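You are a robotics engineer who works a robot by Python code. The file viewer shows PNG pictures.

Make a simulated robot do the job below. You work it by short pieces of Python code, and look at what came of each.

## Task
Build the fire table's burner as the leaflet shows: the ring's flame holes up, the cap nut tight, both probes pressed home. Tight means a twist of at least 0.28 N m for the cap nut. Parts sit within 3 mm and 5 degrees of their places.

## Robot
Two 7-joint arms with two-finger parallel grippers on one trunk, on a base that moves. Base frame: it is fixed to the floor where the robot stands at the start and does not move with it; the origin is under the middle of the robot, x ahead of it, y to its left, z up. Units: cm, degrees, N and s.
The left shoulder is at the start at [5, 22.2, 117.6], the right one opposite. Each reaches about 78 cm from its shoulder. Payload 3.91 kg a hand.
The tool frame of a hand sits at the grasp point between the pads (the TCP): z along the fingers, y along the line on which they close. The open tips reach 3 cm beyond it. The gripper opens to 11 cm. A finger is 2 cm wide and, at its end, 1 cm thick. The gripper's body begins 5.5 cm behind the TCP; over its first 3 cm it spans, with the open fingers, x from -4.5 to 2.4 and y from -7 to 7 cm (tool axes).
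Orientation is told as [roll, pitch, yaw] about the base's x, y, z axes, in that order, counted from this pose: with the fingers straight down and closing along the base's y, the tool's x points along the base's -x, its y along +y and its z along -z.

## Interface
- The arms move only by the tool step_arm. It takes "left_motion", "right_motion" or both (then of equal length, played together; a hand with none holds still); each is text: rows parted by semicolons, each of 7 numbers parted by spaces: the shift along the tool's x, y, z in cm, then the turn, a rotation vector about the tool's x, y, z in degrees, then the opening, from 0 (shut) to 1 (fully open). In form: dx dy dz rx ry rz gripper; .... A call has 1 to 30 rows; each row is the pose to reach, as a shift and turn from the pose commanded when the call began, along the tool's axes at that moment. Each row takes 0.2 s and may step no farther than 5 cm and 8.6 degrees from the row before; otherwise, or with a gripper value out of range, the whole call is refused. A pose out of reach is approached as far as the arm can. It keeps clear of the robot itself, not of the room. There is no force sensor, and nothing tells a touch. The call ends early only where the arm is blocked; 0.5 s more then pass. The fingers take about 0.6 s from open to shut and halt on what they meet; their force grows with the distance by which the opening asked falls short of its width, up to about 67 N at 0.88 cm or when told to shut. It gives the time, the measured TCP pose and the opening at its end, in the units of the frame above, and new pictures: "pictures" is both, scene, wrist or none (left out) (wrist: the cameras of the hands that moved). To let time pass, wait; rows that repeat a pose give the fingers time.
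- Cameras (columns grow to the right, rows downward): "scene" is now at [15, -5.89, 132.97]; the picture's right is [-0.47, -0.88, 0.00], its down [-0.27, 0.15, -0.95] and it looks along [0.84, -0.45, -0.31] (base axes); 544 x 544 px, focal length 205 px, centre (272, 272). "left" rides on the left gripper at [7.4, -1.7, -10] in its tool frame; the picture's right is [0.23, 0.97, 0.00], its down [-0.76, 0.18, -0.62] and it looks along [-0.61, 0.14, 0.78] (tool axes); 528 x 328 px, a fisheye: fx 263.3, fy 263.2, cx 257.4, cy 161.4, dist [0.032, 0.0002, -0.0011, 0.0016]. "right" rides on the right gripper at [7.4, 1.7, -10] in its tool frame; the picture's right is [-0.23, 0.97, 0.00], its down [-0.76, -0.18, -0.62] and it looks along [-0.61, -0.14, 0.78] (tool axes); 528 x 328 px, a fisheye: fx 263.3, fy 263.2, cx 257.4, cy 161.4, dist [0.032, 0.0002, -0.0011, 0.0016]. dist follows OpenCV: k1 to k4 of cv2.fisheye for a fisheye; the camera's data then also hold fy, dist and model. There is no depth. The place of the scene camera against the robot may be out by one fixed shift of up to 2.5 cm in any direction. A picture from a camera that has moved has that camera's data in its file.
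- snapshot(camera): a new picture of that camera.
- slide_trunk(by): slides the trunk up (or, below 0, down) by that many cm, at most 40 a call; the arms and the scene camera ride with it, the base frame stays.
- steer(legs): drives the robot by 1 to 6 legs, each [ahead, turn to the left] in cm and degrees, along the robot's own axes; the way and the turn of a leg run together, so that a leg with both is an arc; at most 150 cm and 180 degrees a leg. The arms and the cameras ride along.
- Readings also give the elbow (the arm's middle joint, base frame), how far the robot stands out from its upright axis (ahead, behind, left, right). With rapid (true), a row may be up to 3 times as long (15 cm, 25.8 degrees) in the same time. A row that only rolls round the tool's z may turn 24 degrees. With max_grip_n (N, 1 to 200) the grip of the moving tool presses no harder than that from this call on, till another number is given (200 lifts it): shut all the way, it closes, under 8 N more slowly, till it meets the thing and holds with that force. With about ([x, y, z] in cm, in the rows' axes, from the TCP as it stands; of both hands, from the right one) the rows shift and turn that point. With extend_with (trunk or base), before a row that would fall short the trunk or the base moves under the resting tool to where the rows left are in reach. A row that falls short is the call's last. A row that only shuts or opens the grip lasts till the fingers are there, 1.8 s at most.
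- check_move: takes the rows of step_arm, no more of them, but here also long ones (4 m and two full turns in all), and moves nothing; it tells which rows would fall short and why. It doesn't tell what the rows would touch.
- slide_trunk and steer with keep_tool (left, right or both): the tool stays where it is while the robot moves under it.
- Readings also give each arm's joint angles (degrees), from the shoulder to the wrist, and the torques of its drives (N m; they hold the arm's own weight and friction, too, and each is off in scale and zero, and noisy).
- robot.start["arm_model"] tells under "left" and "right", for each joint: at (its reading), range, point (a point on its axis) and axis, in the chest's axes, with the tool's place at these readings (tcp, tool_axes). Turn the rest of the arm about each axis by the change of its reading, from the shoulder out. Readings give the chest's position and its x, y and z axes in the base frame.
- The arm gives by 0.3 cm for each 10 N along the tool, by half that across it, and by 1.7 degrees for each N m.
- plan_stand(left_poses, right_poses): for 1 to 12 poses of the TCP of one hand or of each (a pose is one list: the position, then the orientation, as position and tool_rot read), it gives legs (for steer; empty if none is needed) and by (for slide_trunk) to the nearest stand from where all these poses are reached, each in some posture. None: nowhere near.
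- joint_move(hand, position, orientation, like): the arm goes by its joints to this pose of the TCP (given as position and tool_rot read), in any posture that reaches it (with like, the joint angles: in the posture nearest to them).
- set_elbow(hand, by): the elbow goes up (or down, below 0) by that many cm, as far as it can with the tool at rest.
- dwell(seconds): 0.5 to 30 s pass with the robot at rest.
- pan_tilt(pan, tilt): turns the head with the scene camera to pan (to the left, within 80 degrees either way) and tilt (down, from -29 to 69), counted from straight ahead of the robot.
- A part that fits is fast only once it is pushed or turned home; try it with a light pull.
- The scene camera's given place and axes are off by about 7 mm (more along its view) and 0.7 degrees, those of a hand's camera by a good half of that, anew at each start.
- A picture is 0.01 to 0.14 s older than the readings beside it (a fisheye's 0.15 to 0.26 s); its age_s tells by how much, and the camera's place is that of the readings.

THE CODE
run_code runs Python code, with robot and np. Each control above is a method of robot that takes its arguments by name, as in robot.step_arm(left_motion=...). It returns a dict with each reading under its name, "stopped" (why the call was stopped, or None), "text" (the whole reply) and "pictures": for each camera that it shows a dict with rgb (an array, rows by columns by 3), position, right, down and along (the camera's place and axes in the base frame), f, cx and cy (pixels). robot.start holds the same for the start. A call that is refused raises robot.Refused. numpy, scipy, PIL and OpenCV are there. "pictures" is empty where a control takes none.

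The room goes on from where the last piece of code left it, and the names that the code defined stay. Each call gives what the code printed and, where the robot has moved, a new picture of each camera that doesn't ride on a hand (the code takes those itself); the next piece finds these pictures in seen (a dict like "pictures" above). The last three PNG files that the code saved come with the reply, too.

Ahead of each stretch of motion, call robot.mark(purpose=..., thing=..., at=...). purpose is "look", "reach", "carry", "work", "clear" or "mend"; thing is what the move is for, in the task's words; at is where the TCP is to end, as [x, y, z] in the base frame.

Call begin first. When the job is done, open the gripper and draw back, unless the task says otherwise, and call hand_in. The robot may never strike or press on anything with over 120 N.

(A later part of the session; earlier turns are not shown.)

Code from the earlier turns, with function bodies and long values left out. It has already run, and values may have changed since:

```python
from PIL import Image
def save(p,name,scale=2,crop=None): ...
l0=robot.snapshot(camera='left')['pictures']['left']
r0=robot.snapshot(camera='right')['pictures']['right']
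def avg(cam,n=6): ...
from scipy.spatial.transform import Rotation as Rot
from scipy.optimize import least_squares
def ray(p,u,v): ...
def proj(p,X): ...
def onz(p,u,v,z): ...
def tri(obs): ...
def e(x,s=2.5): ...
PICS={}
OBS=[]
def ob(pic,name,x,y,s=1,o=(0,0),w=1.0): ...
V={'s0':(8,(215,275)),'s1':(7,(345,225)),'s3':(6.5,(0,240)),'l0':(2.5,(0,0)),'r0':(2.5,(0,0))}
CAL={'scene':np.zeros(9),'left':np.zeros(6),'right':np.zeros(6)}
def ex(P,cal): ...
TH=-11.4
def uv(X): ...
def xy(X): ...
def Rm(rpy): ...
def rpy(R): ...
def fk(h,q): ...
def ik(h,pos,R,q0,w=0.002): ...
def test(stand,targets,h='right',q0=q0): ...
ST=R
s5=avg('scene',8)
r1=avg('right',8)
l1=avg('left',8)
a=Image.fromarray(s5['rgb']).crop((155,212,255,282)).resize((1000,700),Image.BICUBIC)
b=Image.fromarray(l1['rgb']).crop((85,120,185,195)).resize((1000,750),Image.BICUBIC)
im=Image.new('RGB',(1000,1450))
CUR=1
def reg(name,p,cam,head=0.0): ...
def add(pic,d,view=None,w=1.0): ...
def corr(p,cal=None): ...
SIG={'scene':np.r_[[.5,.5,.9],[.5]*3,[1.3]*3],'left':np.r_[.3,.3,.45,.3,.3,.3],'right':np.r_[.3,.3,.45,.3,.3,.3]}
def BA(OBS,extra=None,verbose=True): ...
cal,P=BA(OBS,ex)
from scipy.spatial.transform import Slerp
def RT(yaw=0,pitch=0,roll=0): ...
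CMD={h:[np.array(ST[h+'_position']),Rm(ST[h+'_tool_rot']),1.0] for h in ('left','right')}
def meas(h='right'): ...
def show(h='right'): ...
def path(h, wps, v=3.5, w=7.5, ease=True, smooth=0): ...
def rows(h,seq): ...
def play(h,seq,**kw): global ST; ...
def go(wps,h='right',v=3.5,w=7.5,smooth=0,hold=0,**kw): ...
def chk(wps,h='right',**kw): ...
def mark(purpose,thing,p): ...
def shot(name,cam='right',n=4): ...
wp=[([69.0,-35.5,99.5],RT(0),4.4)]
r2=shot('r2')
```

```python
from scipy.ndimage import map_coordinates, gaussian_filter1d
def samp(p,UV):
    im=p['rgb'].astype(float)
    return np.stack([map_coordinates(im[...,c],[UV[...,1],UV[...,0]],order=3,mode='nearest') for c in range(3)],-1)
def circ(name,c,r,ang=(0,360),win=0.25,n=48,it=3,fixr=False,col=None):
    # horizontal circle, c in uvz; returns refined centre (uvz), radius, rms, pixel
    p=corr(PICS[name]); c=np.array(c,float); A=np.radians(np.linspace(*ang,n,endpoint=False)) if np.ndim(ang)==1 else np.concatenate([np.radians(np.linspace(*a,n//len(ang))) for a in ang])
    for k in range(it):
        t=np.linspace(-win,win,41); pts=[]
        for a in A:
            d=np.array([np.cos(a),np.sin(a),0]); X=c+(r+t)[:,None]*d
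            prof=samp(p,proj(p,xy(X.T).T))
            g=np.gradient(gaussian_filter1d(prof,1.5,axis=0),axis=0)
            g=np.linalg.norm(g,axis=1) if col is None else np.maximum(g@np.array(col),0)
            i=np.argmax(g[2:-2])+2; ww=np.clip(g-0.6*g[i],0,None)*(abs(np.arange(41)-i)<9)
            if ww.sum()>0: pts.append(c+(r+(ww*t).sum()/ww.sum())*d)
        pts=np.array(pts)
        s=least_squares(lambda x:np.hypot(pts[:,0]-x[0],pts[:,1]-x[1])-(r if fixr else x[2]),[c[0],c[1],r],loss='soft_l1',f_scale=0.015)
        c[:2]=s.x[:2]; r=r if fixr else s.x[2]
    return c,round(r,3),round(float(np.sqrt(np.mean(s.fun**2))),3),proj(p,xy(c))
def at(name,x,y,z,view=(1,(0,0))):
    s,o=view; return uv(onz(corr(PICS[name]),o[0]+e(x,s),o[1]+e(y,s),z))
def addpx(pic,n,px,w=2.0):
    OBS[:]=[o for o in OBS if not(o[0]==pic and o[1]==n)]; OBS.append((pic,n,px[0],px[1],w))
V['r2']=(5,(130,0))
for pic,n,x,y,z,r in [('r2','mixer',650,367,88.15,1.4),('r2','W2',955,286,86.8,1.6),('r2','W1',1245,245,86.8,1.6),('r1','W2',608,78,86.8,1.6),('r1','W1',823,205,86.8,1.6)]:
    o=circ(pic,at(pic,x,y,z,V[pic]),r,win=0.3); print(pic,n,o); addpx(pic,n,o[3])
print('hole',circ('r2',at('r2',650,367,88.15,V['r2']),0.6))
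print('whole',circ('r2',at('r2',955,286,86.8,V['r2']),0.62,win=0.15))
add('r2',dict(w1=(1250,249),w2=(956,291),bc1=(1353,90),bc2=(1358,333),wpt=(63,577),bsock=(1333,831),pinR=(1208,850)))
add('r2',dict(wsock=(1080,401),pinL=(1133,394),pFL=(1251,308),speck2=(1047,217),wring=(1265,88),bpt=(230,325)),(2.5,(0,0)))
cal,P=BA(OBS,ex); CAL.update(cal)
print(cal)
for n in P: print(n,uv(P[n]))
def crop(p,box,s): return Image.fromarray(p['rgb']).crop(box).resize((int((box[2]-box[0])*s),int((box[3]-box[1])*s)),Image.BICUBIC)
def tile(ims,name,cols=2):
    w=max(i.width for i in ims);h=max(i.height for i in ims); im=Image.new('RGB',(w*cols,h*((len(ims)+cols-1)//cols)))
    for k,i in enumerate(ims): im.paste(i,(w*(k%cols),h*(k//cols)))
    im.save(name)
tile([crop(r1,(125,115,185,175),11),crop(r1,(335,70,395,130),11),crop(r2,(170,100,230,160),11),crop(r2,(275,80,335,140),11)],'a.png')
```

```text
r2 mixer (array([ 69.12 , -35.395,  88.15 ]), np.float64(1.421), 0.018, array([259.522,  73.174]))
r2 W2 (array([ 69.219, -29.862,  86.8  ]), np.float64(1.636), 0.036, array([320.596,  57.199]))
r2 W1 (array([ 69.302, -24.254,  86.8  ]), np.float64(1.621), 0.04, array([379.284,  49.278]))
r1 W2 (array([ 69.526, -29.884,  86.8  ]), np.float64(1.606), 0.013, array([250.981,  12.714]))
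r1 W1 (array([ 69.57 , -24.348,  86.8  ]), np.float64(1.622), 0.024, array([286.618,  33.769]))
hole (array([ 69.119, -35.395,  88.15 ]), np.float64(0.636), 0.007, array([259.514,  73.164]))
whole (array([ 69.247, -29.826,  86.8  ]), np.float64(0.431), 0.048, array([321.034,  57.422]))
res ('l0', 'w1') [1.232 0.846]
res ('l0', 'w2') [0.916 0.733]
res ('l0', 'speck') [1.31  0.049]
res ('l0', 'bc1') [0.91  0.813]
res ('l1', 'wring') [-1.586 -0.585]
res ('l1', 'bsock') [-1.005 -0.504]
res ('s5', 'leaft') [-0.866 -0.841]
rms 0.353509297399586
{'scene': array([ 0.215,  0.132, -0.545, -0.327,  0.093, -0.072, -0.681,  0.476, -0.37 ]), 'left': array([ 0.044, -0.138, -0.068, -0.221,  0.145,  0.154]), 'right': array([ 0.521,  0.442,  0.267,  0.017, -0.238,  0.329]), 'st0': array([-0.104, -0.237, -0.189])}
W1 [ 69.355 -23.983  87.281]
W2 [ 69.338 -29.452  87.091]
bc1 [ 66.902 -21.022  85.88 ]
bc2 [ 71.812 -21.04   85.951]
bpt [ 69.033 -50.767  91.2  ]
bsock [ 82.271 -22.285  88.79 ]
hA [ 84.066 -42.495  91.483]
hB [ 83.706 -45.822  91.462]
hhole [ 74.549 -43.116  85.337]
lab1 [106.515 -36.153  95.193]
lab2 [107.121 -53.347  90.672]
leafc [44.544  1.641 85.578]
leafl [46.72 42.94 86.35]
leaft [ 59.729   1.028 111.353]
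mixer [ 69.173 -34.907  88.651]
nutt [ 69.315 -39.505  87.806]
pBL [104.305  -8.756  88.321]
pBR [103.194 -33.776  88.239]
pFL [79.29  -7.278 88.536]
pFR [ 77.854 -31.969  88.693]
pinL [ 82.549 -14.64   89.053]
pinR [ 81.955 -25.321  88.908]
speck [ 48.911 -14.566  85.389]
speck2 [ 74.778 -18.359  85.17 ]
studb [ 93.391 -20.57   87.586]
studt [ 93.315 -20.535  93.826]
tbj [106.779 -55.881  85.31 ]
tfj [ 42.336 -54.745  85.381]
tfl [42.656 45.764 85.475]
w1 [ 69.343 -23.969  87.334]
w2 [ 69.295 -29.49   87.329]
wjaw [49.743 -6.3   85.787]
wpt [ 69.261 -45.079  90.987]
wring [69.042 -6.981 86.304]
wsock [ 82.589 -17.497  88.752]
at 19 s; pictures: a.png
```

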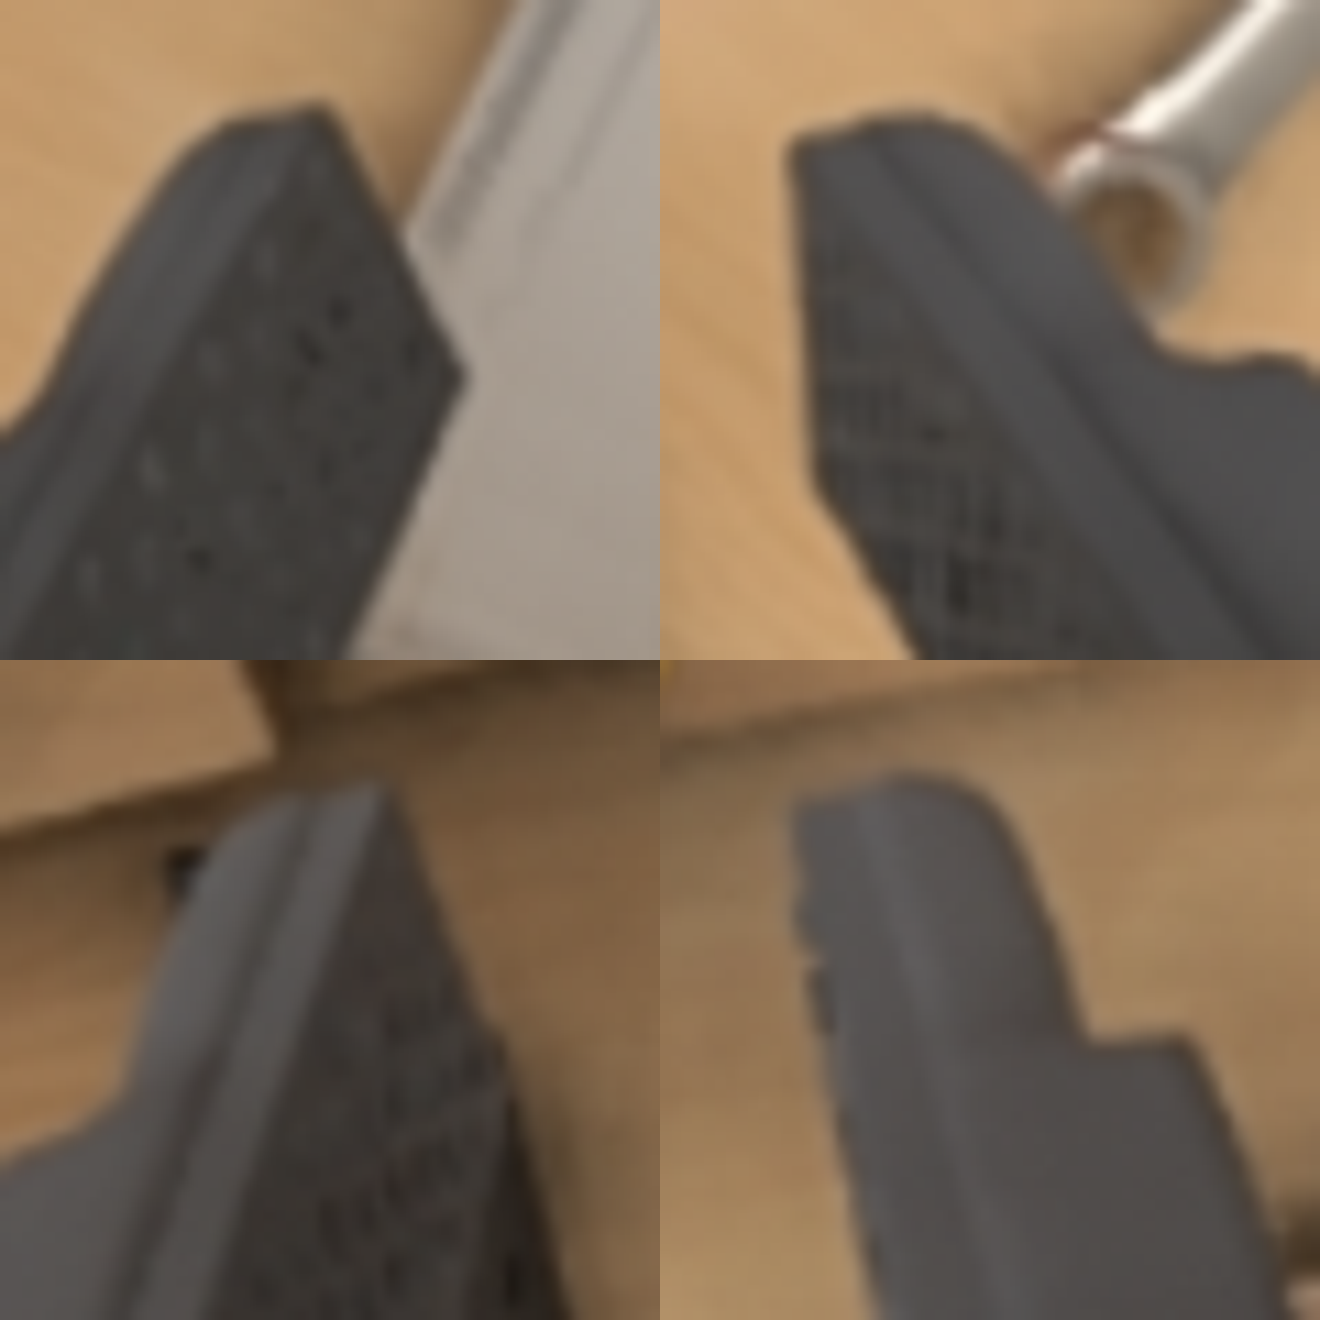

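```python
def camtool(p,t,R):
    M=np.stack([p['right'],p['down'],p['along']],1); return R.T@(p['position']-t),R.T@M
print(camtool(r0,np.array(robot.start['right_position']),Rm(robot.start['right_tool_rot'])))
print(camtool(r1,np.array([64.92,-41.2,112.79]),Rm([-0.1,-0.1,32.5])))
print(camtool(r2,*r2['tcp']))
print(camtool(l0,np.array(robot.start['left_position']),Rm(robot.start['left_tool_rot'])))
R=robot.dwell(seconds=0.5); print(R['right_position'],R['right_tool_rot'],ST['right_position'],ST['right_tool_rot'])
print(r2['position'],robot.snapshot(camera='right')['pictures']['right']['position'])
```

```text
(array([  7.39,   1.71, -10.15]), array([[-0.227, -0.762, -0.607],
       [ 0.974, -0.177, -0.142],
       [ 0.   , -0.623,  0.782]]))
(array([  7.395,   1.728, -10.286]), array([[-0.228, -0.764, -0.604],
       [ 0.974, -0.178, -0.142],
       [ 0.001, -0.62 ,  0.784]]))
(array([  7.431,   1.772, -10.188]), array([[-0.228, -0.76 , -0.608],
       [ 0.974, -0.178, -0.142],
       [-0.   , -0.625,  0.781]]))
(array([  7.453,  -1.757, -10.   ]), array([[ 0.227, -0.761, -0.608],
       [ 0.974,  0.178,  0.141],
       [ 0.002, -0.624,  0.781]]))
[60.44, -48.42, 99.37] [0.0, 0.3, -11.2] [60.43, -48.42, 99.34] [0.0, 0.4, -11.3]
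[ 53.56 -45.24 109.58] [ 53.56 -45.24 109.6 ]
at 20 s; pictures: scene
```

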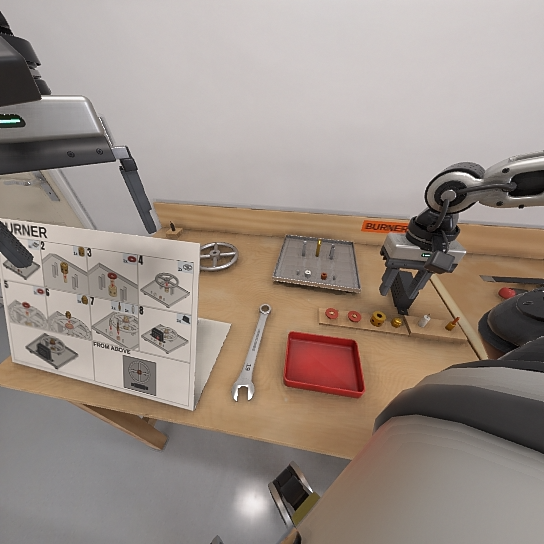

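```python
Mn=np.array([[-0.2275,-0.7610,-0.6075],[0.9738,-0.1778,-0.1419],[0,-0.6239,0.7815]]); U_,_,Vt_=np.linalg.svd(Mn); Mn=U_@Vt_
tn=np.array([7.41,1.73,-10.08])
TP=dict(r2); TP.update(position=tn,right=Mn[:,0],down=Mn[:,1],along=Mn[:,2],stand=-1,cam='right')
def toolpose(p):
    M=np.stack([p['right'],p['down'],p['along']],1); U,_,Vt=np.linalg.svd(M); R=U@Vt@Mn.T
    return p['position']-R@tn,R
FO=[] # (sx, sy, opening, u, v)
def fo(sx,sy,g,x,y,s,o): FO.append((sx,sy,g,o[0]+e(x,s),o[1]+e(y,s)))
fo(1,-1,11.01,329,99,11,(125,115)); fo(-1,-1,11.01,470,377,11,(125,115))
fo(1,1,11.01,786-660,143,11,(335,70)); fo(-1,1,11.01,812-660,485,11,(335,70))
fo(1,-1,4.39,390,780-660,11,(170,100)); fo(1,1,4.39,787-660,803-660,11,(275,80))
CAL['fing']=np.zeros(3); SIG['fing']=np.array([.1,.05,.08])
def fres(cal):
    c=corr(TP,cal); a,d,z=cal['fing']
    return np.concatenate([proj(c,[sx*(1+a),sy*(g/2+d),3+z])-[u,v] for sx,sy,g,u,v in FO])
def ex2(P,cal): return np.r_[ex(P,cal),fres(cal)/0.3]
print(fres(CAL))
cal,P=BA(OBS,ex2); CAL.update(cal)
print(cal); print(fres(CAL))
for n in P: print(n,uv(P[n]))
t,R=toolpose(r2); print(uv(t),rpy(R))
```

```text
[ 1.453 -2.29   1.944 -1.265 -2.372 -3.162 -2.406 -2.425  1.722 -2.61  -2.143 -2.11 ]
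res ('l0', 'w1') [1.241 0.859]
res ('l0', 'w2') [0.943 0.754]
res ('l0', 'speck') [1.297 0.04 ]
res ('l0', 'bc1') [0.912 0.813]
res ('r1', 'pinL') [0.687 0.729]
res ('l1', 'wring') [-1.545 -0.608]
res ('l1', 'bsock') [-1.037 -0.405]
res ('s5', 'leaft') [-0.953 -0.93 ]
rms 0.3595683755200225
{'scene': array([ 0.204,  0.156, -0.543, -0.307, -0.014, -0.129, -0.791,  0.517, -0.499]), 'left': array([ 0.154, -0.267,  0.006, -0.212,  0.225,  0.073]), 'right': array([ 0.463,  0.29 ,  0.38 , -0.054, -0.034,  0.223]), 'st0': array([-0.167, -0.34 , -0.166]), 'fing': array([-0.028,  0.075, -0.01 ])}
[-0.234  0.176  0.029  0.537  0.138 -0.824 -0.289 -0.834  0.35   0.013 -0.085  0.083]
W1 [ 69.322 -23.947  87.051]
W2 [ 69.334 -29.427  86.821]
bc1 [ 66.848 -20.997  85.679]
bc2 [ 71.771 -20.994  85.742]
bpt [ 69.087 -50.813  90.947]
bsock [ 82.235 -22.216  88.615]
hA [ 84.11  -42.45   91.266]
hB [ 83.762 -45.781  91.238]
hhole [ 74.601 -43.105  85.078]
lab1 [106.488 -36.018  95.046]
lab2 [107.048 -53.149  90.564]
leafc [44.396  1.642 85.421]
leafl [46.482 42.973 86.187]
leaft [ 59.593   1.069 111.224]
mixer [ 69.163 -34.901  88.441]
nutt [ 69.323 -39.496  87.576]
pBL [104.121  -8.611  88.222]
pBR [103.218 -33.676  88.045]
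pFL [79.2   -7.198 88.378]
pFR [ 77.866 -31.93   88.474]
pinL [ 82.491 -14.554  88.886]
pinR [ 81.937 -25.256  88.724]
speck [ 48.809 -14.567  85.222]
speck2 [ 74.731 -18.3    84.974]
studb [ 93.36  -20.469  87.414]
studt [ 93.288 -20.442  93.654]
tbj [106.785 -55.728  85.143]
tfj [ 42.335 -54.818  85.216]
tfl [42.411 45.789 85.309]
w1 [ 69.305 -23.942  87.133]
w2 [ 69.278 -29.472  87.118]
wjaw [49.618 -6.294 85.621]
wpt [ 69.293 -45.105  90.747]
wring [68.934 -6.928 86.136]
wsock [ 82.54  -17.42   88.581]
[ 68.796 -35.478  99.454] [  0.009   0.352 -11.309]
at 20 s; pictures: none, as the robot has not moved
```

```python
def tp(name):
    t,R=toolpose(PICS[name]); return uv(t),rpy(Rot.from_euler('z',-TH,degrees=True).as_matrix()@R)
def intool(name,X):
    t,R=toolpose(PICS[name]); return R.T@(xy(X)-t)
go([([69.33,-34.9,92.8],RT(0),4.2)])
r3=shot('r3'); print(tp('r3'))
save(r3,'a.png',2.5); save(r3,'b.png',5,(130,0,410,200))
for n,r in [('mixer',1.4),('W2',1.6),('W1',1.6)]:
    try: print(n,circ('r3',uv(P[n]),r,win=0.2))
    except Exception as ex_: print(ex_)
print(circ('r3',uv(P['mixer']),0.63,win=0.2))
```

```text
t 20.8 uvz [ 69.225 -34.906  92.81 ] rpy [0.  0.3 0.2] cmd [ 69.33 -34.9   92.8 ] open 4.24 stopped None
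  q [40.7, 116.1, -68.5, 129.1, -89.0, 59.2, -119.6] tau [1.33, 6.6, 3.67, -0.93, -0.02, -0.01, 0.0] elbow [ 55.7 -55.3 126.7] chest [18.26, -22.38, 117.6]
(array([ 69.188, -35.098,  92.863]), array([-0.004,  0.446,  0.208]))
mixer (array([ 69.157, -35.09 ,  88.441]), np.float64(1.381), 0.031, array([249.844, 105.155]))
W2 (array([ 69.39 , -29.612,  86.821]), np.float64(1.607), 0.029, array([332.662,  81.975]))
W1 (array([ 69.333, -24.185,  87.051]), np.float64(1.589), 0.025, array([408.314,  71.563]))
(array([ 69.164, -35.088,  88.441]), np.float64(0.626), 0.007, array([249.893, 105.246]))
at 21 s; pictures: scene, a.png, b.png
```

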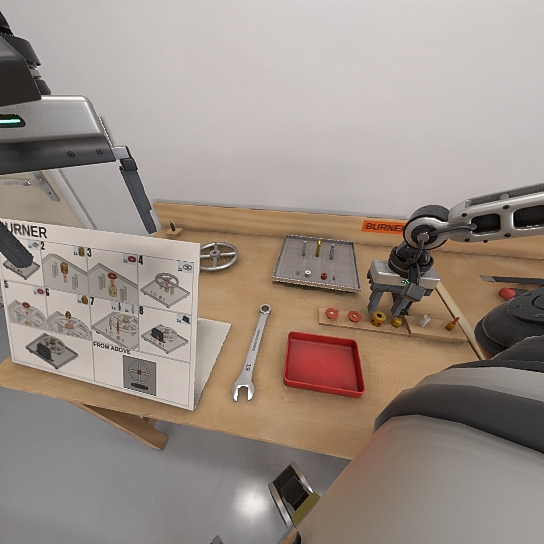

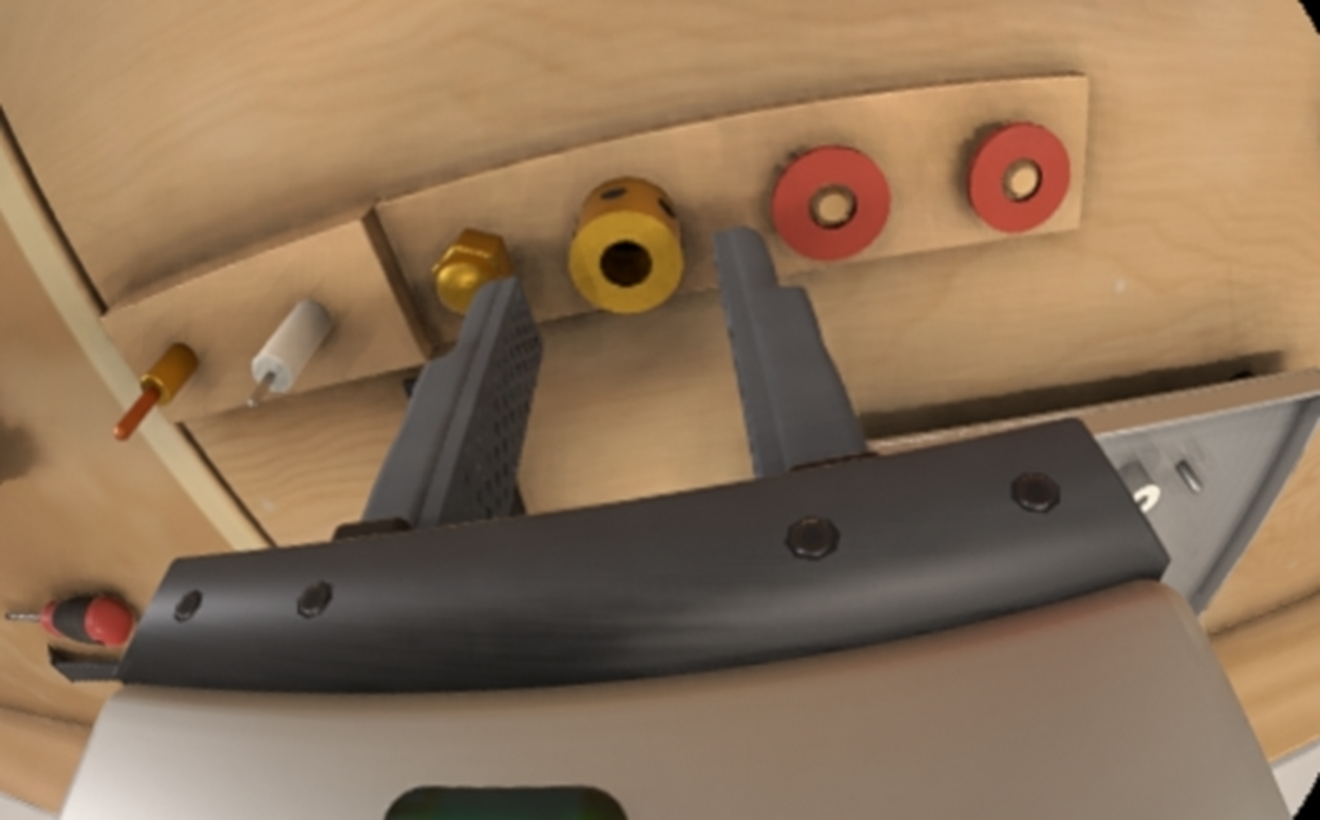

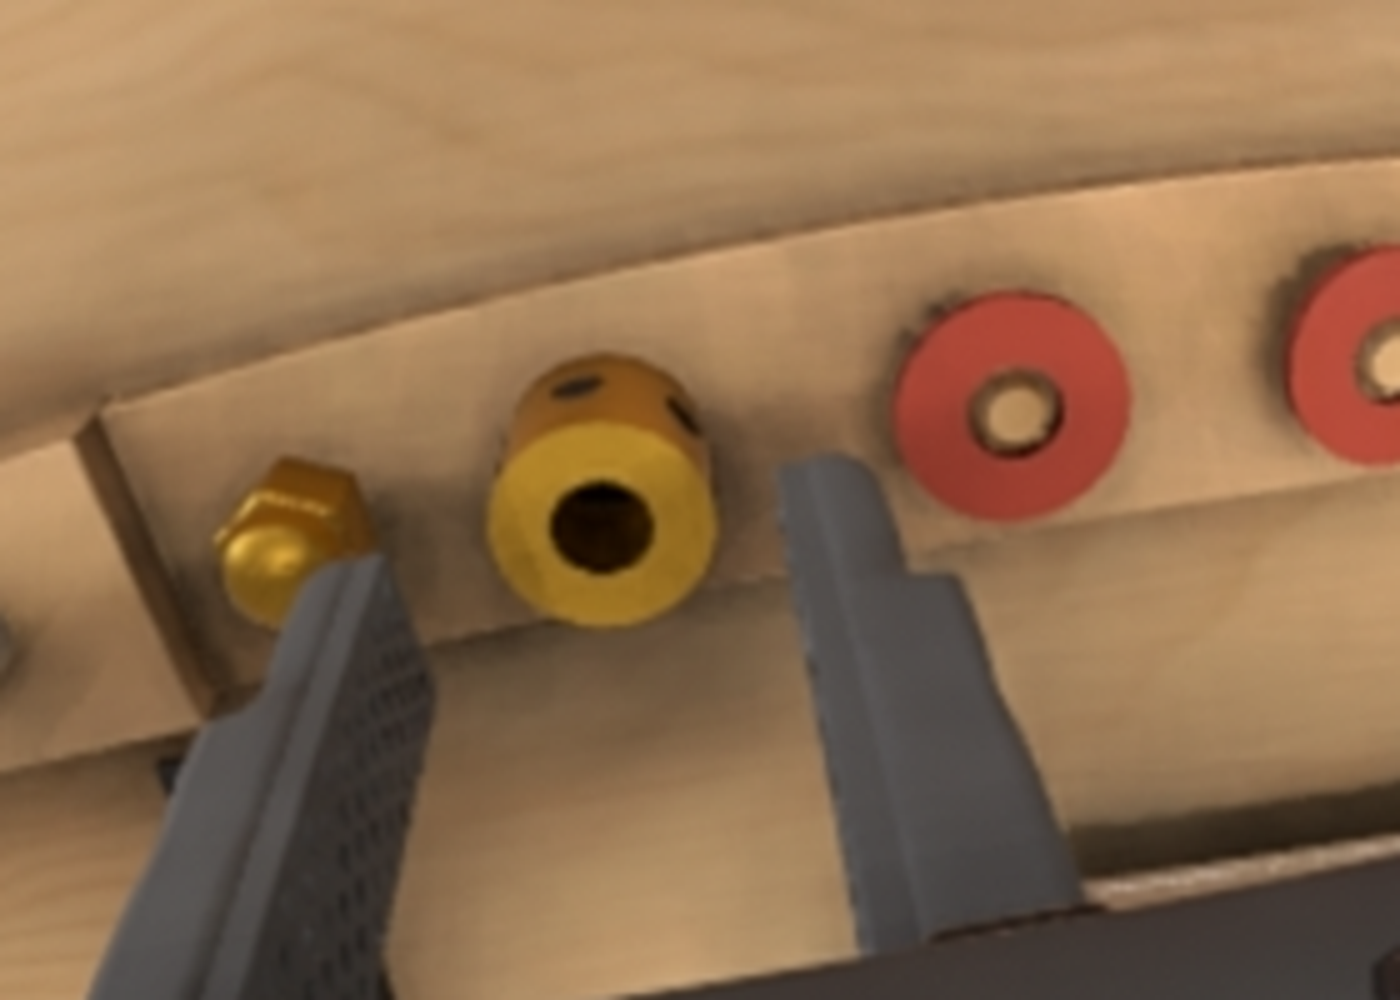

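```python
def grip(g,h='right',N=None,n=1):
    kw={} if N is None else dict(max_grip_n=N)
    play(h,[(CMD[h][0],CMD[h][1],g/11.)]*n,**kw); show(h)
addpx('r3','mixer',[249.89,105.25]); addpx('r3','W2',[332.66,81.98]); addpx('r3','W1',[408.31,71.56])
go([([69.3,-34.9,89.6],RT(0),3.7)],v=2.5)
grip(0,N=20)
r4=shot('r4'); print(tp('r4'))
save(r4,'b.png',5,(130,0,410,200))
```

```text
t 21.7 uvz [ 69.166 -34.918  89.69 ] rpy [-0.1  0.3  0.2] cmd [ 69.3 -34.9  89.6] open 3.7 stopped None
  q [38.2, 112.3, -71.9, 127.3, -94.3, 54.9, -116.9] tau [1.95, 7.76, 3.71, -0.22, 0.05, 0.04, -0.01] elbow [ 57.1 -55.2 125.4] chest [18.26, -22.39, 117.6]
t 22.9 uvz [ 69.176 -34.916  89.69 ] rpy [-0.1  0.3  0.2] cmd [ 69.3 -34.9  89.6] open 2.74 stopped None
  q [38.2, 112.3, -71.9, 127.3, -94.3, 54.9, -116.9] tau [2.11, 7.45, 3.62, -0.25, 0.07, 0.01, -0.01] elbow [ 57.1 -55.2 125.4] chest [18.26, -22.39, 117.6]
(array([ 69.195, -34.932,  89.616]), array([-0.047,  0.356,  0.305]))
at 23 s; pictures: scene, b.png
```

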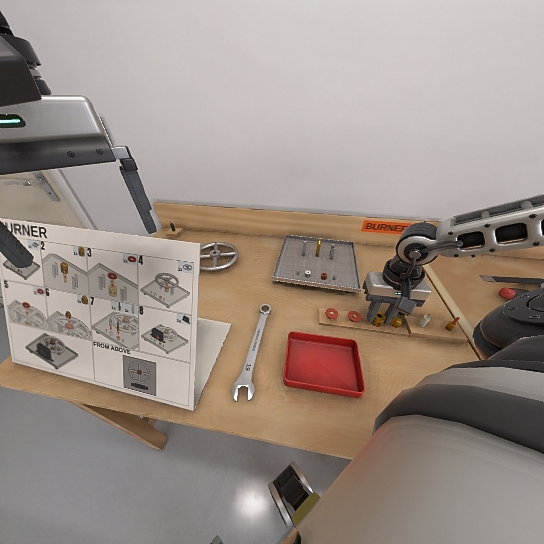

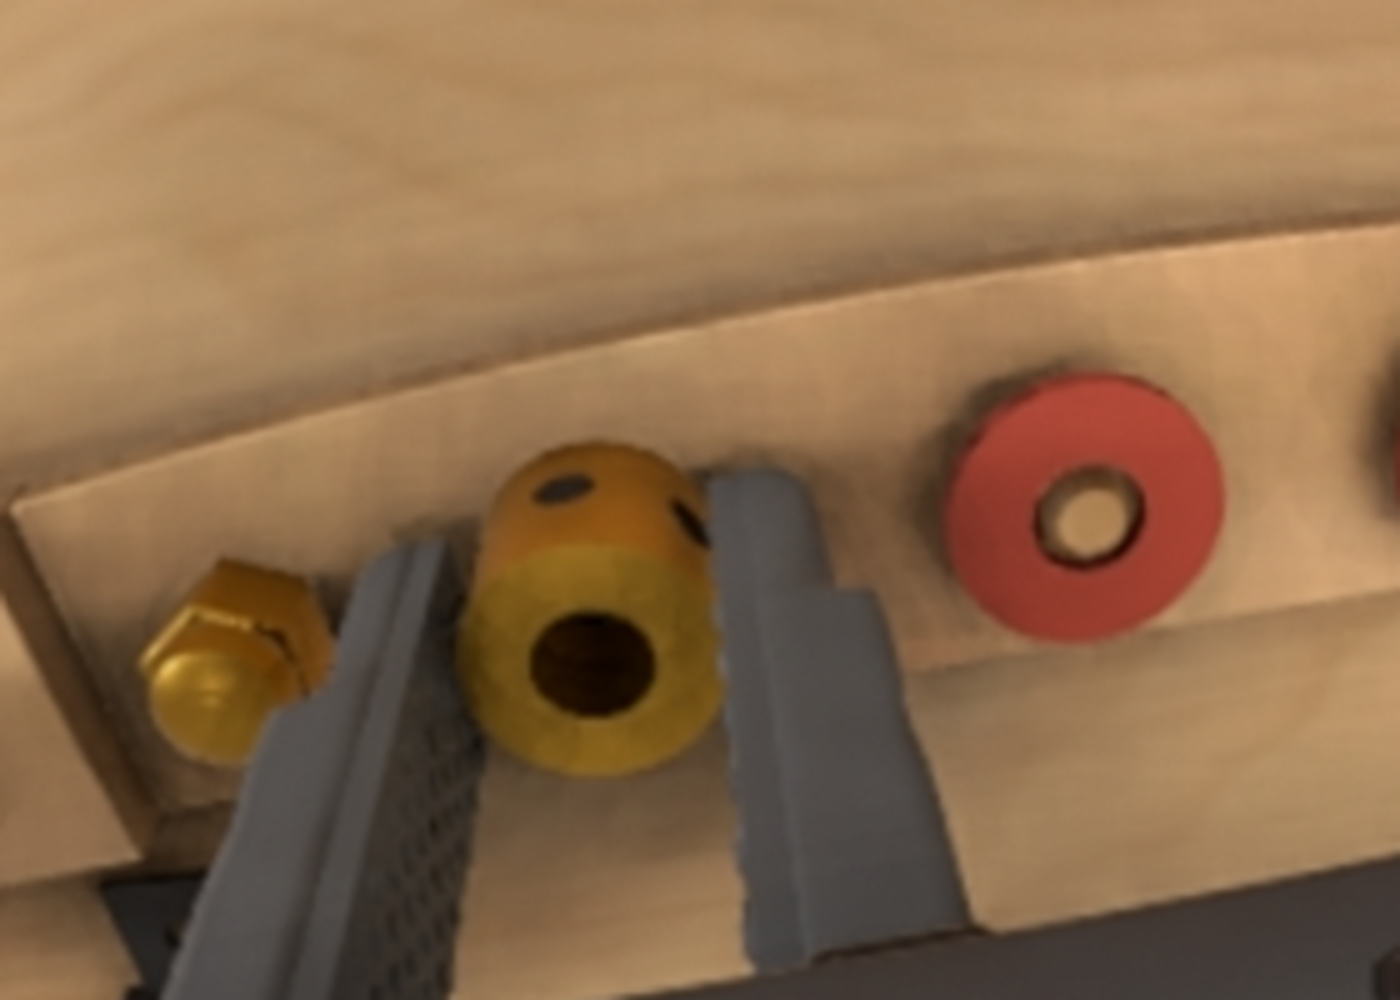

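```python
o=circ('r4',[69.16,-34.92,88.44],0.63,win=0.2); print(o, intool('r4',o[0])); addpx('r4','mixer',o[3])
o=circ('r4',uv(P['W2']),1.6,win=0.2); print(o); addpx('r4','W2',o[3])
mark('carry','brass mixer',[93.3,-20.45,91.5])
wp=[([69.6,-34.8,94],None,None),([86,-25,101.5],None,None),([93.4,-20.45,102.2],RT(0),None)]
chk(wp)
go(wp,smooth=0.8)
r5=shot('r5'); print(tp('r5'))
save(r5,'a.png',2.5); save(r5,'b.png',6,(150,0,380,170))
```

```text
(array([ 69.111, -34.924,  88.44 ]), np.float64(0.63), 0.007, array([248.045, 132.698])) [0.077 0.01  1.176]
(array([ 69.368, -29.415,  86.821]), np.float64(1.619), 0.025, array([347.425, 102.998]))
every row is in reach
t 25.9 uvz [ 93.35  -20.534 102.18 ] rpy [-0.1  0.4  0.4] cmd [ 93.4  -20.45 102.2 ] open 2.74 stopped None
  q [72.0, 56.3, -46.8, 57.6, -114.1, 107.8, -142.5] tau [12.58, 3.14, 3.9, 1.82, 0.02, -0.03, -0.03] elbow [ 70.5 -36.2 113.6] chest [18.46, -22.32, 117.57]
(array([ 93.336, -20.625, 102.256]), array([-0.215,  0.395,  0.393]))
at 26 s; pictures: scene, a.png, b.png
```

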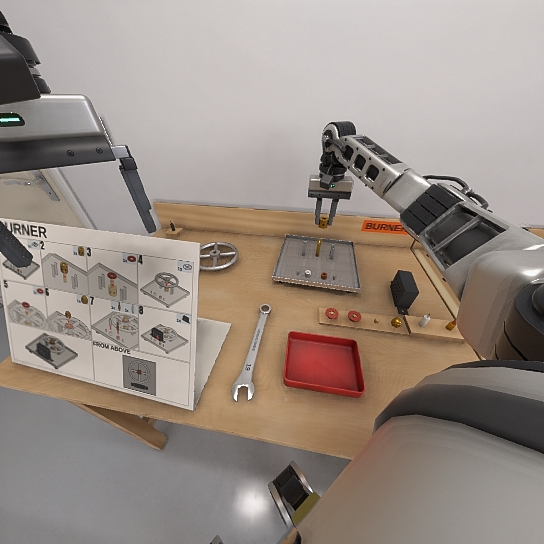

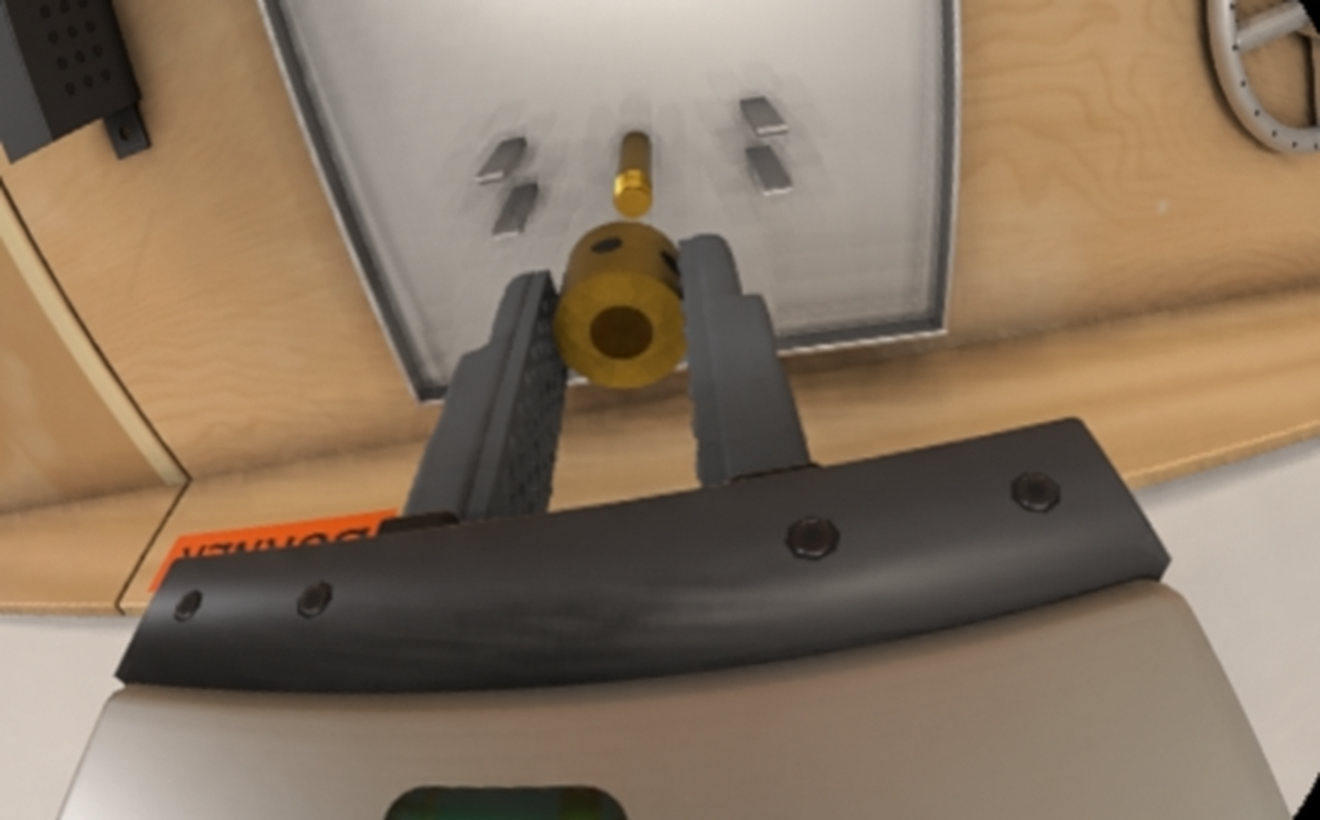

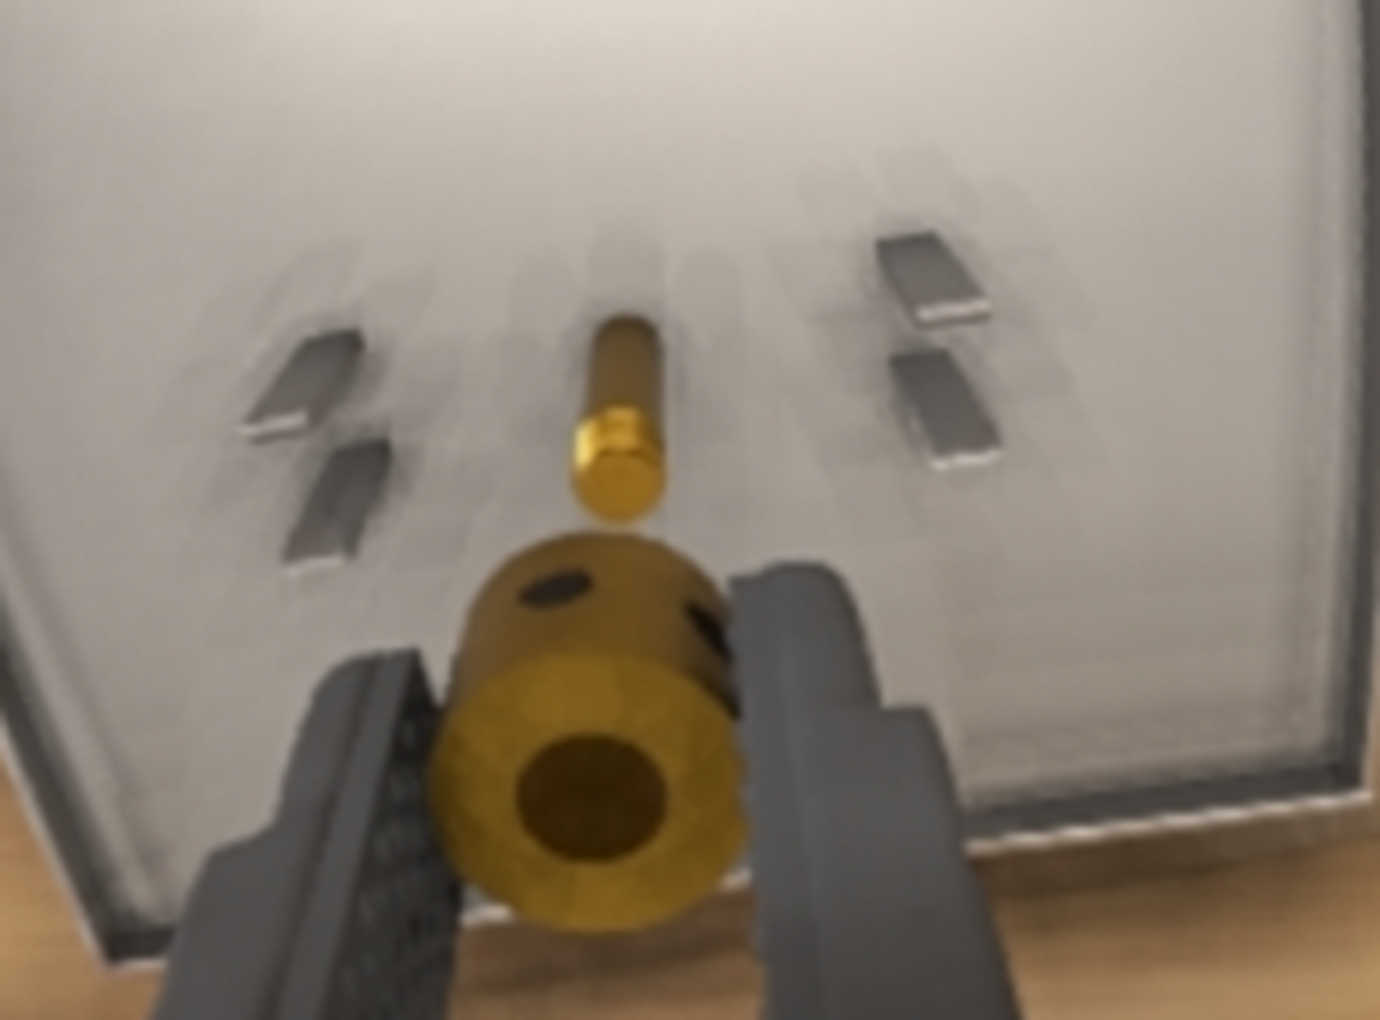

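```python
def fuse(name):
    p=PICS[name]
    if 'raw' not in p: p['raw']=toolpose(p)
    t1,R1=p['raw']; t2,R2=p['tcp']
    t=0.3*t1+0.7*t2; R=Slerp([0,1],Rot.from_matrix([R1,R2]))(0.5).as_matrix()
    p['position']=t+R@tn; p['right'],p['down'],p['along']=(R@Mn).T
PICS['r1']['tcp']=(np.array([64.92,-41.2,112.79]),Rm([-0.1,-0.1,32.5]))
for k in ['r1','r2','r3','r4','r5']: fuse(k)
_shot=shot
def shot(name,cam='right',n=4):
    p=_shot(name,cam,n)
    if cam=='right': fuse(name)
    return p
V['r5']=(6,(150,0))
o=circ('r5',at('r5',618,482,93.7,V['r5']),0.53,ang=(-110,110),win=0.12); print('stud top',o); addpx('r5','studt',o[3])
o=circ('r5',at('r5',627,352,87.4,V['r5']),0.53,ang=(100,260),win=0.12); print('stud base',o); addpx('r5','studb',o[3])
for pic,z in [('r1',93.7)]:
    o=circ(pic,at(pic,446,1148,z,V[pic]),0.53,ang=(-100,100),win=0.15,fixr=True); print(pic,o); addpx(pic,'studt',o[3])
    o=circ(pic,at(pic,466,1000,87.4,V[pic]),0.53,ang=(110,290),win=0.15,fixr=True); print(pic,o); addpx(pic,'studb',o[3])
add('r5',dict(pBR=(108,966),pBL=(1369,798),fRF=(275,428),fRB=(314,568),fLF=(953,312),fLB=(966,459)))
add('r1',dict(fRF=(319,1007),fRB=(288,1057),fLF=(616,1143),fLB=(580,1178)))
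add('r5',dict(tbj=(188,481),hA=(45,148),hB=(9,162),hhole2=(123,131)),(2.5,(0,0)))
add('r3',dict(bc1=(1087,74),bc2=(1081,229),wpt=(251,404),bpt=(121,434),speck2=(1120,287),pinL=(1196,489),w1=(1022,179),w2=(833,206)),(2.5,(0,0)))
OBS[:]=[o for o in OBS if not (o[0] in('s4','s5') and o[1]=='studt')]
def ex2(P,cal): return np.r_[ex(P,cal),fres(cal)/0.3,(P['studt']-P['studb'])[:2]/0.02,(P['W1'][2]-P['W2'][2])/0.02]
cal,P=BA(OBS,ex2); CAL.update(cal)
print(cal); print(fres(CAL))
for n in P: print(n,uv(P[n]))
print(tp('r5'),intool('r5',uv(P['studt'])))
```

```text
stud top (array([ 93.183, -20.434,  93.7  ]), np.float64(0.593), 0.012, array([252.64,  79.1 ]))
stud base (array([ 93.317, -20.449,  87.4  ]), np.float64(0.565), 0.009, array([254.03 ,  57.648]))
r1 (array([ 93.32, -20.48,  93.7 ]), 0.53, 0.03, array([223.59 , 191.327]))
r1 (array([ 93.268, -20.447,  87.4  ]), 0.53, 0.012, array([227.35 , 165.683]))
res ('s0', 'wjaw') [-0.402  0.937]
res ('l0', 'w1') [1.277 0.873]
res ('l0', 'w2') [0.921 0.828]
res ('l0', 'speck') [1.257 0.042]
res ('l0', 'bc1') [0.919 0.909]
res ('r0', 'leaft') [-0.483 -0.947]
res ('s4', 'pinR') [0.505 0.969]
res ('l1', 'wring') [-1.516 -0.635]
res ('l1', 'bsock') [-1.029 -0.392]
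res ('s5', 'leaft') [-0.905 -1.027]
res ('r2', 'pinL') [-1.218  0.16 ]
res ('r4', 'W2') [-1.04   0.097]
res ('r5', 'hA') [ 2.19 -2.75]
rms 0.47096922167074057
{'scene': array([ 0.172,  0.217, -0.518, -0.279, -0.036, -0.157, -0.876,  0.566, -0.395]), 'left': array([ 0.231, -0.259, -0.044, -0.213,  0.248,  0.047]), 'right': array([ 0.469,  0.299,  0.255, -0.049, -0.037,  0.227]), 'st0': array([-0.236, -0.38 , -0.154]), 'fing': array([-0.011,  0.111, -0.006])}
[-0.127  0.204  0.251  0.79  -0.122 -0.739 -0.515 -0.481  0.014  0.15   0.152  0.084]
W1 [ 69.345 -23.934  86.972]
W2 [ 69.29  -29.443  86.971]
bc1 [ 66.829 -20.996  85.655]
bc2 [ 71.736 -21.009  85.85 ]
bpt [ 69.103 -50.889  90.874]
bsock [ 82.218 -22.203  88.606]
fLB [ 94.747 -15.837  91.264]
fLF [ 92.454 -15.798  91.778]
fRB [ 94.024 -25.047  92.021]
fRF [ 91.934 -24.933  91.969]
hA [ 84.107 -42.517  91.374]
hB [ 83.72  -45.763  91.297]
hhole [ 74.583 -43.083  85.083]
lab1 [106.442 -35.983  95.094]
lab2 [106.938 -53.082  90.648]
leafc [44.289  1.662 85.448]
leafl [46.347 43.046 86.182]
leaft [ 59.512   1.1   111.269]
mixer [ 69.127 -34.924  88.444]
nutt [ 69.268 -39.495  87.602]
pBL [103.878  -8.514  88.359]
pBR [102.343 -33.237  88.436]
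pFL [79.189 -7.15  88.355]
pFR [ 77.843 -31.915  88.494]
pinL [ 82.536 -14.59   88.824]
pinR [ 81.946 -25.234  88.673]
speck [ 48.72  -14.563  85.235]
speck2 [ 74.735 -18.307  85.014]
studb [ 93.24  -20.44   87.469]
studt [ 93.229 -20.442  93.677]
tbj [106.854 -55.766  85.175]
tfj [ 42.283 -54.877  85.231]
tfl [42.262 45.854 85.313]
w1 [ 69.291 -23.954  87.085]
w2 [ 69.255 -29.481  87.111]
wjaw [49.522 -6.282 85.629]
wpt [ 69.248 -45.091  90.833]
wring [68.879 -6.904 86.131]
wsock [ 82.526 -17.398  88.571]
(array([ 93.346, -20.561, 102.203]), array([-0.158,  0.398,  0.396])) [0.057 0.144 8.526]
at 26 s; pictures: none, as the robot has not moved
```

```python
def fromtool(name,x):
    t,R=toolpose(PICS[name]); return uv(t+R@np.array(x,float))
o=circ('r4',[69.16,-34.92,88.444],0.63,win=0.2); mt=intool('r4',o[0]); print(o,mt)
o=circ('r5',fromtool('r5',mt),0.63,win=0.2); mt=intool('r5',o[0]); print(o,mt)
o2=circ('r5',fromtool('r5',mt),1.4,win=0.15,ang=(-50,50),fixr=True); print('outer far',o2)
o2=circ('r5',fromtool('r5',mt+[0,0,2.75]),1.4,win=0.2,ang=(110,250)); print('bottom near',o2)
st=circ('r5',uv(P['studt']),0.59,ang=(-110,110),win=0.12); sb=circ('r5',uv(P['studb']),0.57,ang=(100,260),win=0.12); print(st,sb)
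d=(st[0]+sb[0])/2-o[0]; print('shift',d)
c=uv(CMD['right'][0]); 
go([([c[0]+d[0],c[1]+d[1],98.05],None,None)],v=2.5)
r6=shot('r6'); print(tp('r6'))
o=circ('r6',fromtool('r6',mt),0.63,win=0.2); print('bore',o)
sb=circ('r6',uv(P['studb']),0.57,ang=(100,260),win=0.2); print('stud base',sb)
save(r6,'b.png',6,(150,0,380,170))
```

```text
(array([ 69.121, -34.919,  88.444]), np.float64(0.639), 0.007, array([248.045, 132.699])) [0.054 0.003 1.224]
(array([ 93.294, -20.562, 100.979]), np.float64(0.643), 0.006, array([248.087, 132.862])) [0.044 0.003 1.224]
outer far (array([ 93.291, -20.543, 100.979]), 1.4, 0.035, array([248.435, 132.737]))
bottom near (array([ 93.385, -20.583,  98.229]), np.float64(1.407), 0.01, array([249.58 , 109.795]))
(array([ 93.159, -20.426,  93.677]), np.float64(0.597), 0.012, array([252.634,  79.092])) (array([ 93.258, -20.43 ,  87.469]), np.float64(0.566), 0.009, array([254.031,  57.65 ]))
shift [ -0.086   0.134 -10.406]
t 27.2 uvz [ 93.224 -20.314  98.14 ] rpy [-0.1  0.3  0.2] cmd [ 93.314 -20.316  98.05 ] open 2.74 stopped None
  q [66.7, 56.6, -47.3, 58.5, -113.0, 102.4, -141.6] tau [12.37, 3.38, 4.11, 1.65, 0.03, 0.0, -0.02] elbow [ 70.2 -36.7 111.8] chest [18.46, -22.32, 117.57]
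(array([ 93.223, -20.345,  98.109]), array([-0.131,  0.382,  0.192]))
bore (array([ 93.171, -20.346,  96.885]), np.float64(0.642), 0.005, array([248.061, 132.852]))
stud base (array([ 93.161, -20.379,  87.469]), np.float64(0.562), 0.005, array([251.377,  71.94 ]))
at 27 s; pictures: scene, b.png
```

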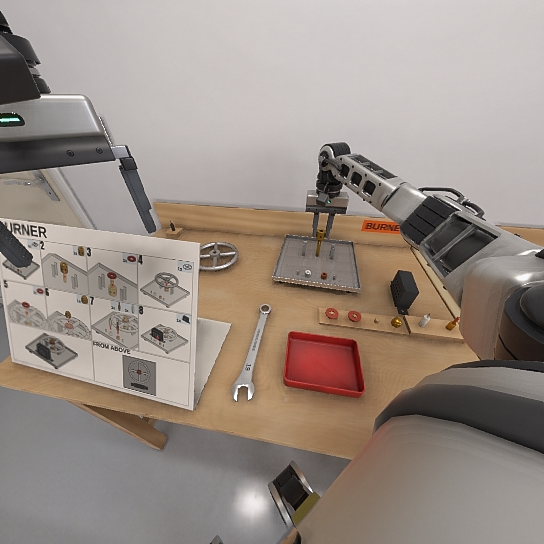

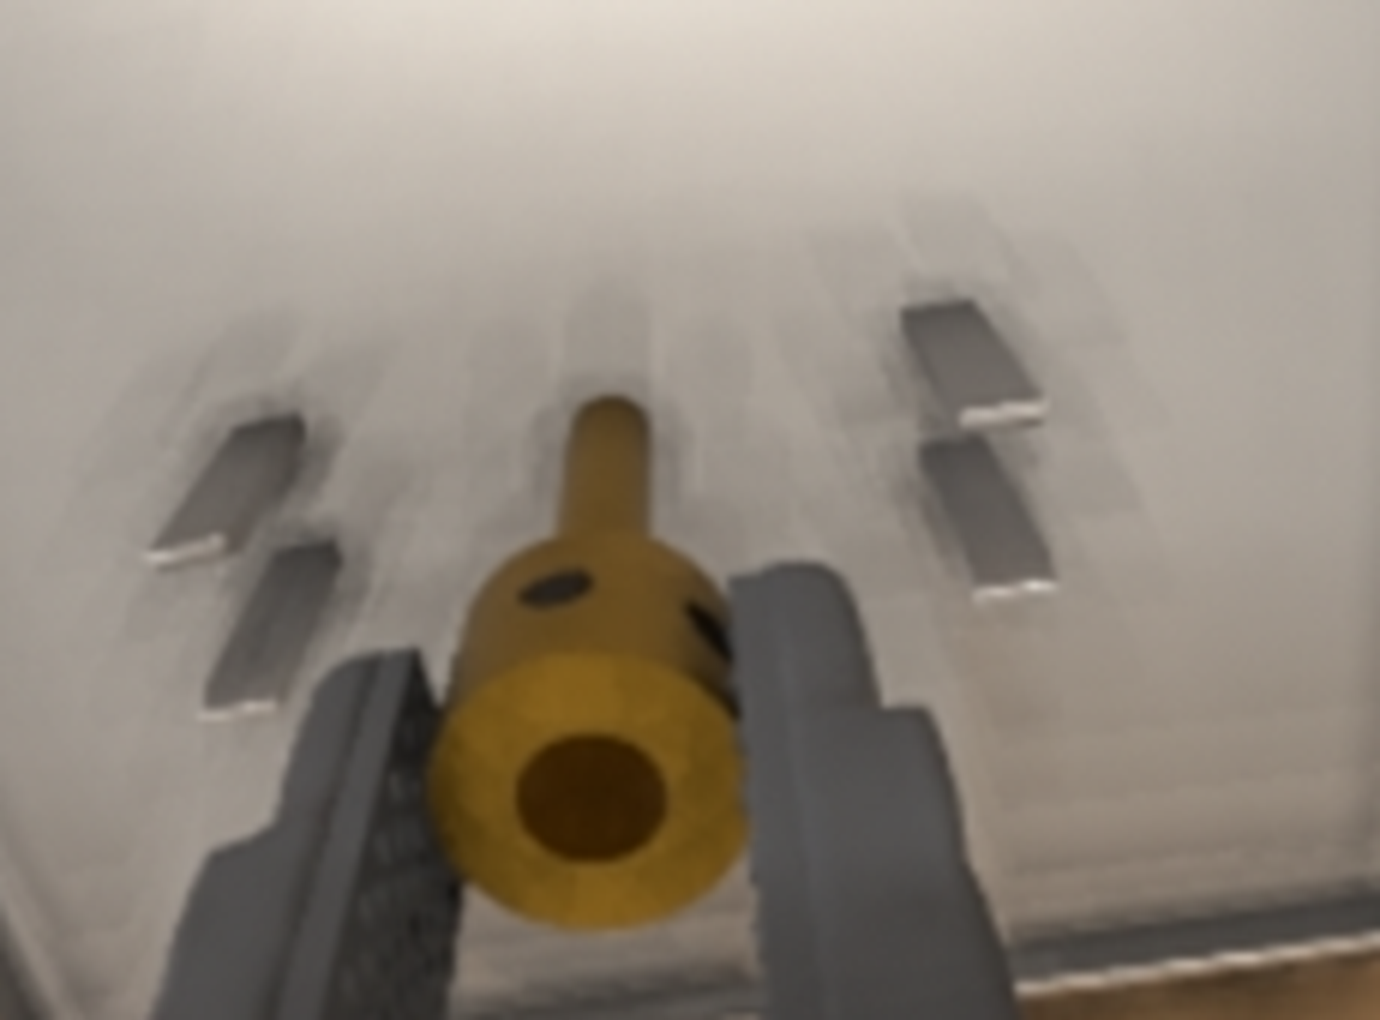

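```python
def rel(d,R=None,g=None,h='right',**kw):
    return go([(uv(CMD[h][0])+np.array(d,float),R,g)],h=h,**kw)
addpx('r6','studb',sb[3])
rel([-0.02,-0.03,-1.0],v=0.4)
r7=shot('r7'); print(tp('r7'))
print('bore',circ('r7',fromtool('r7',mt),0.63,win=0.2)); print('stud base',circ('r7',uv(P['studb']),0.57,ang=(100,260),win=0.2))
save(r7,'b.png',6,(150,0,380,170))
```

```text
t 28.5 uvz [ 93.346 -20.412  97.13 ] rpy [-0.1  0.3  0.2] cmd [ 93.294 -20.346  97.05 ] open 2.74 stopped None
  q [65.4, 56.6, -47.4, 58.5, -112.8, 101.0, -141.6] tau [12.34, 4.16, 4.07, 1.73, 0.05, 0.0, -0.01] elbow [ 70.2 -36.9 111.6] chest [18.46, -22.32, 117.57]
(array([ 93.294, -20.401,  97.086]), array([-0.116,  0.346,  0.263]))
bore (array([ 93.243, -20.401,  95.862]), np.float64(0.643), 0.006, array([248.085, 132.857]))
stud base (array([ 93.263, -20.449,  87.469]), np.float64(0.562), 0.008, array([250.964,  76.48 ]))
at 29 s; pictures: scene, b.png
```

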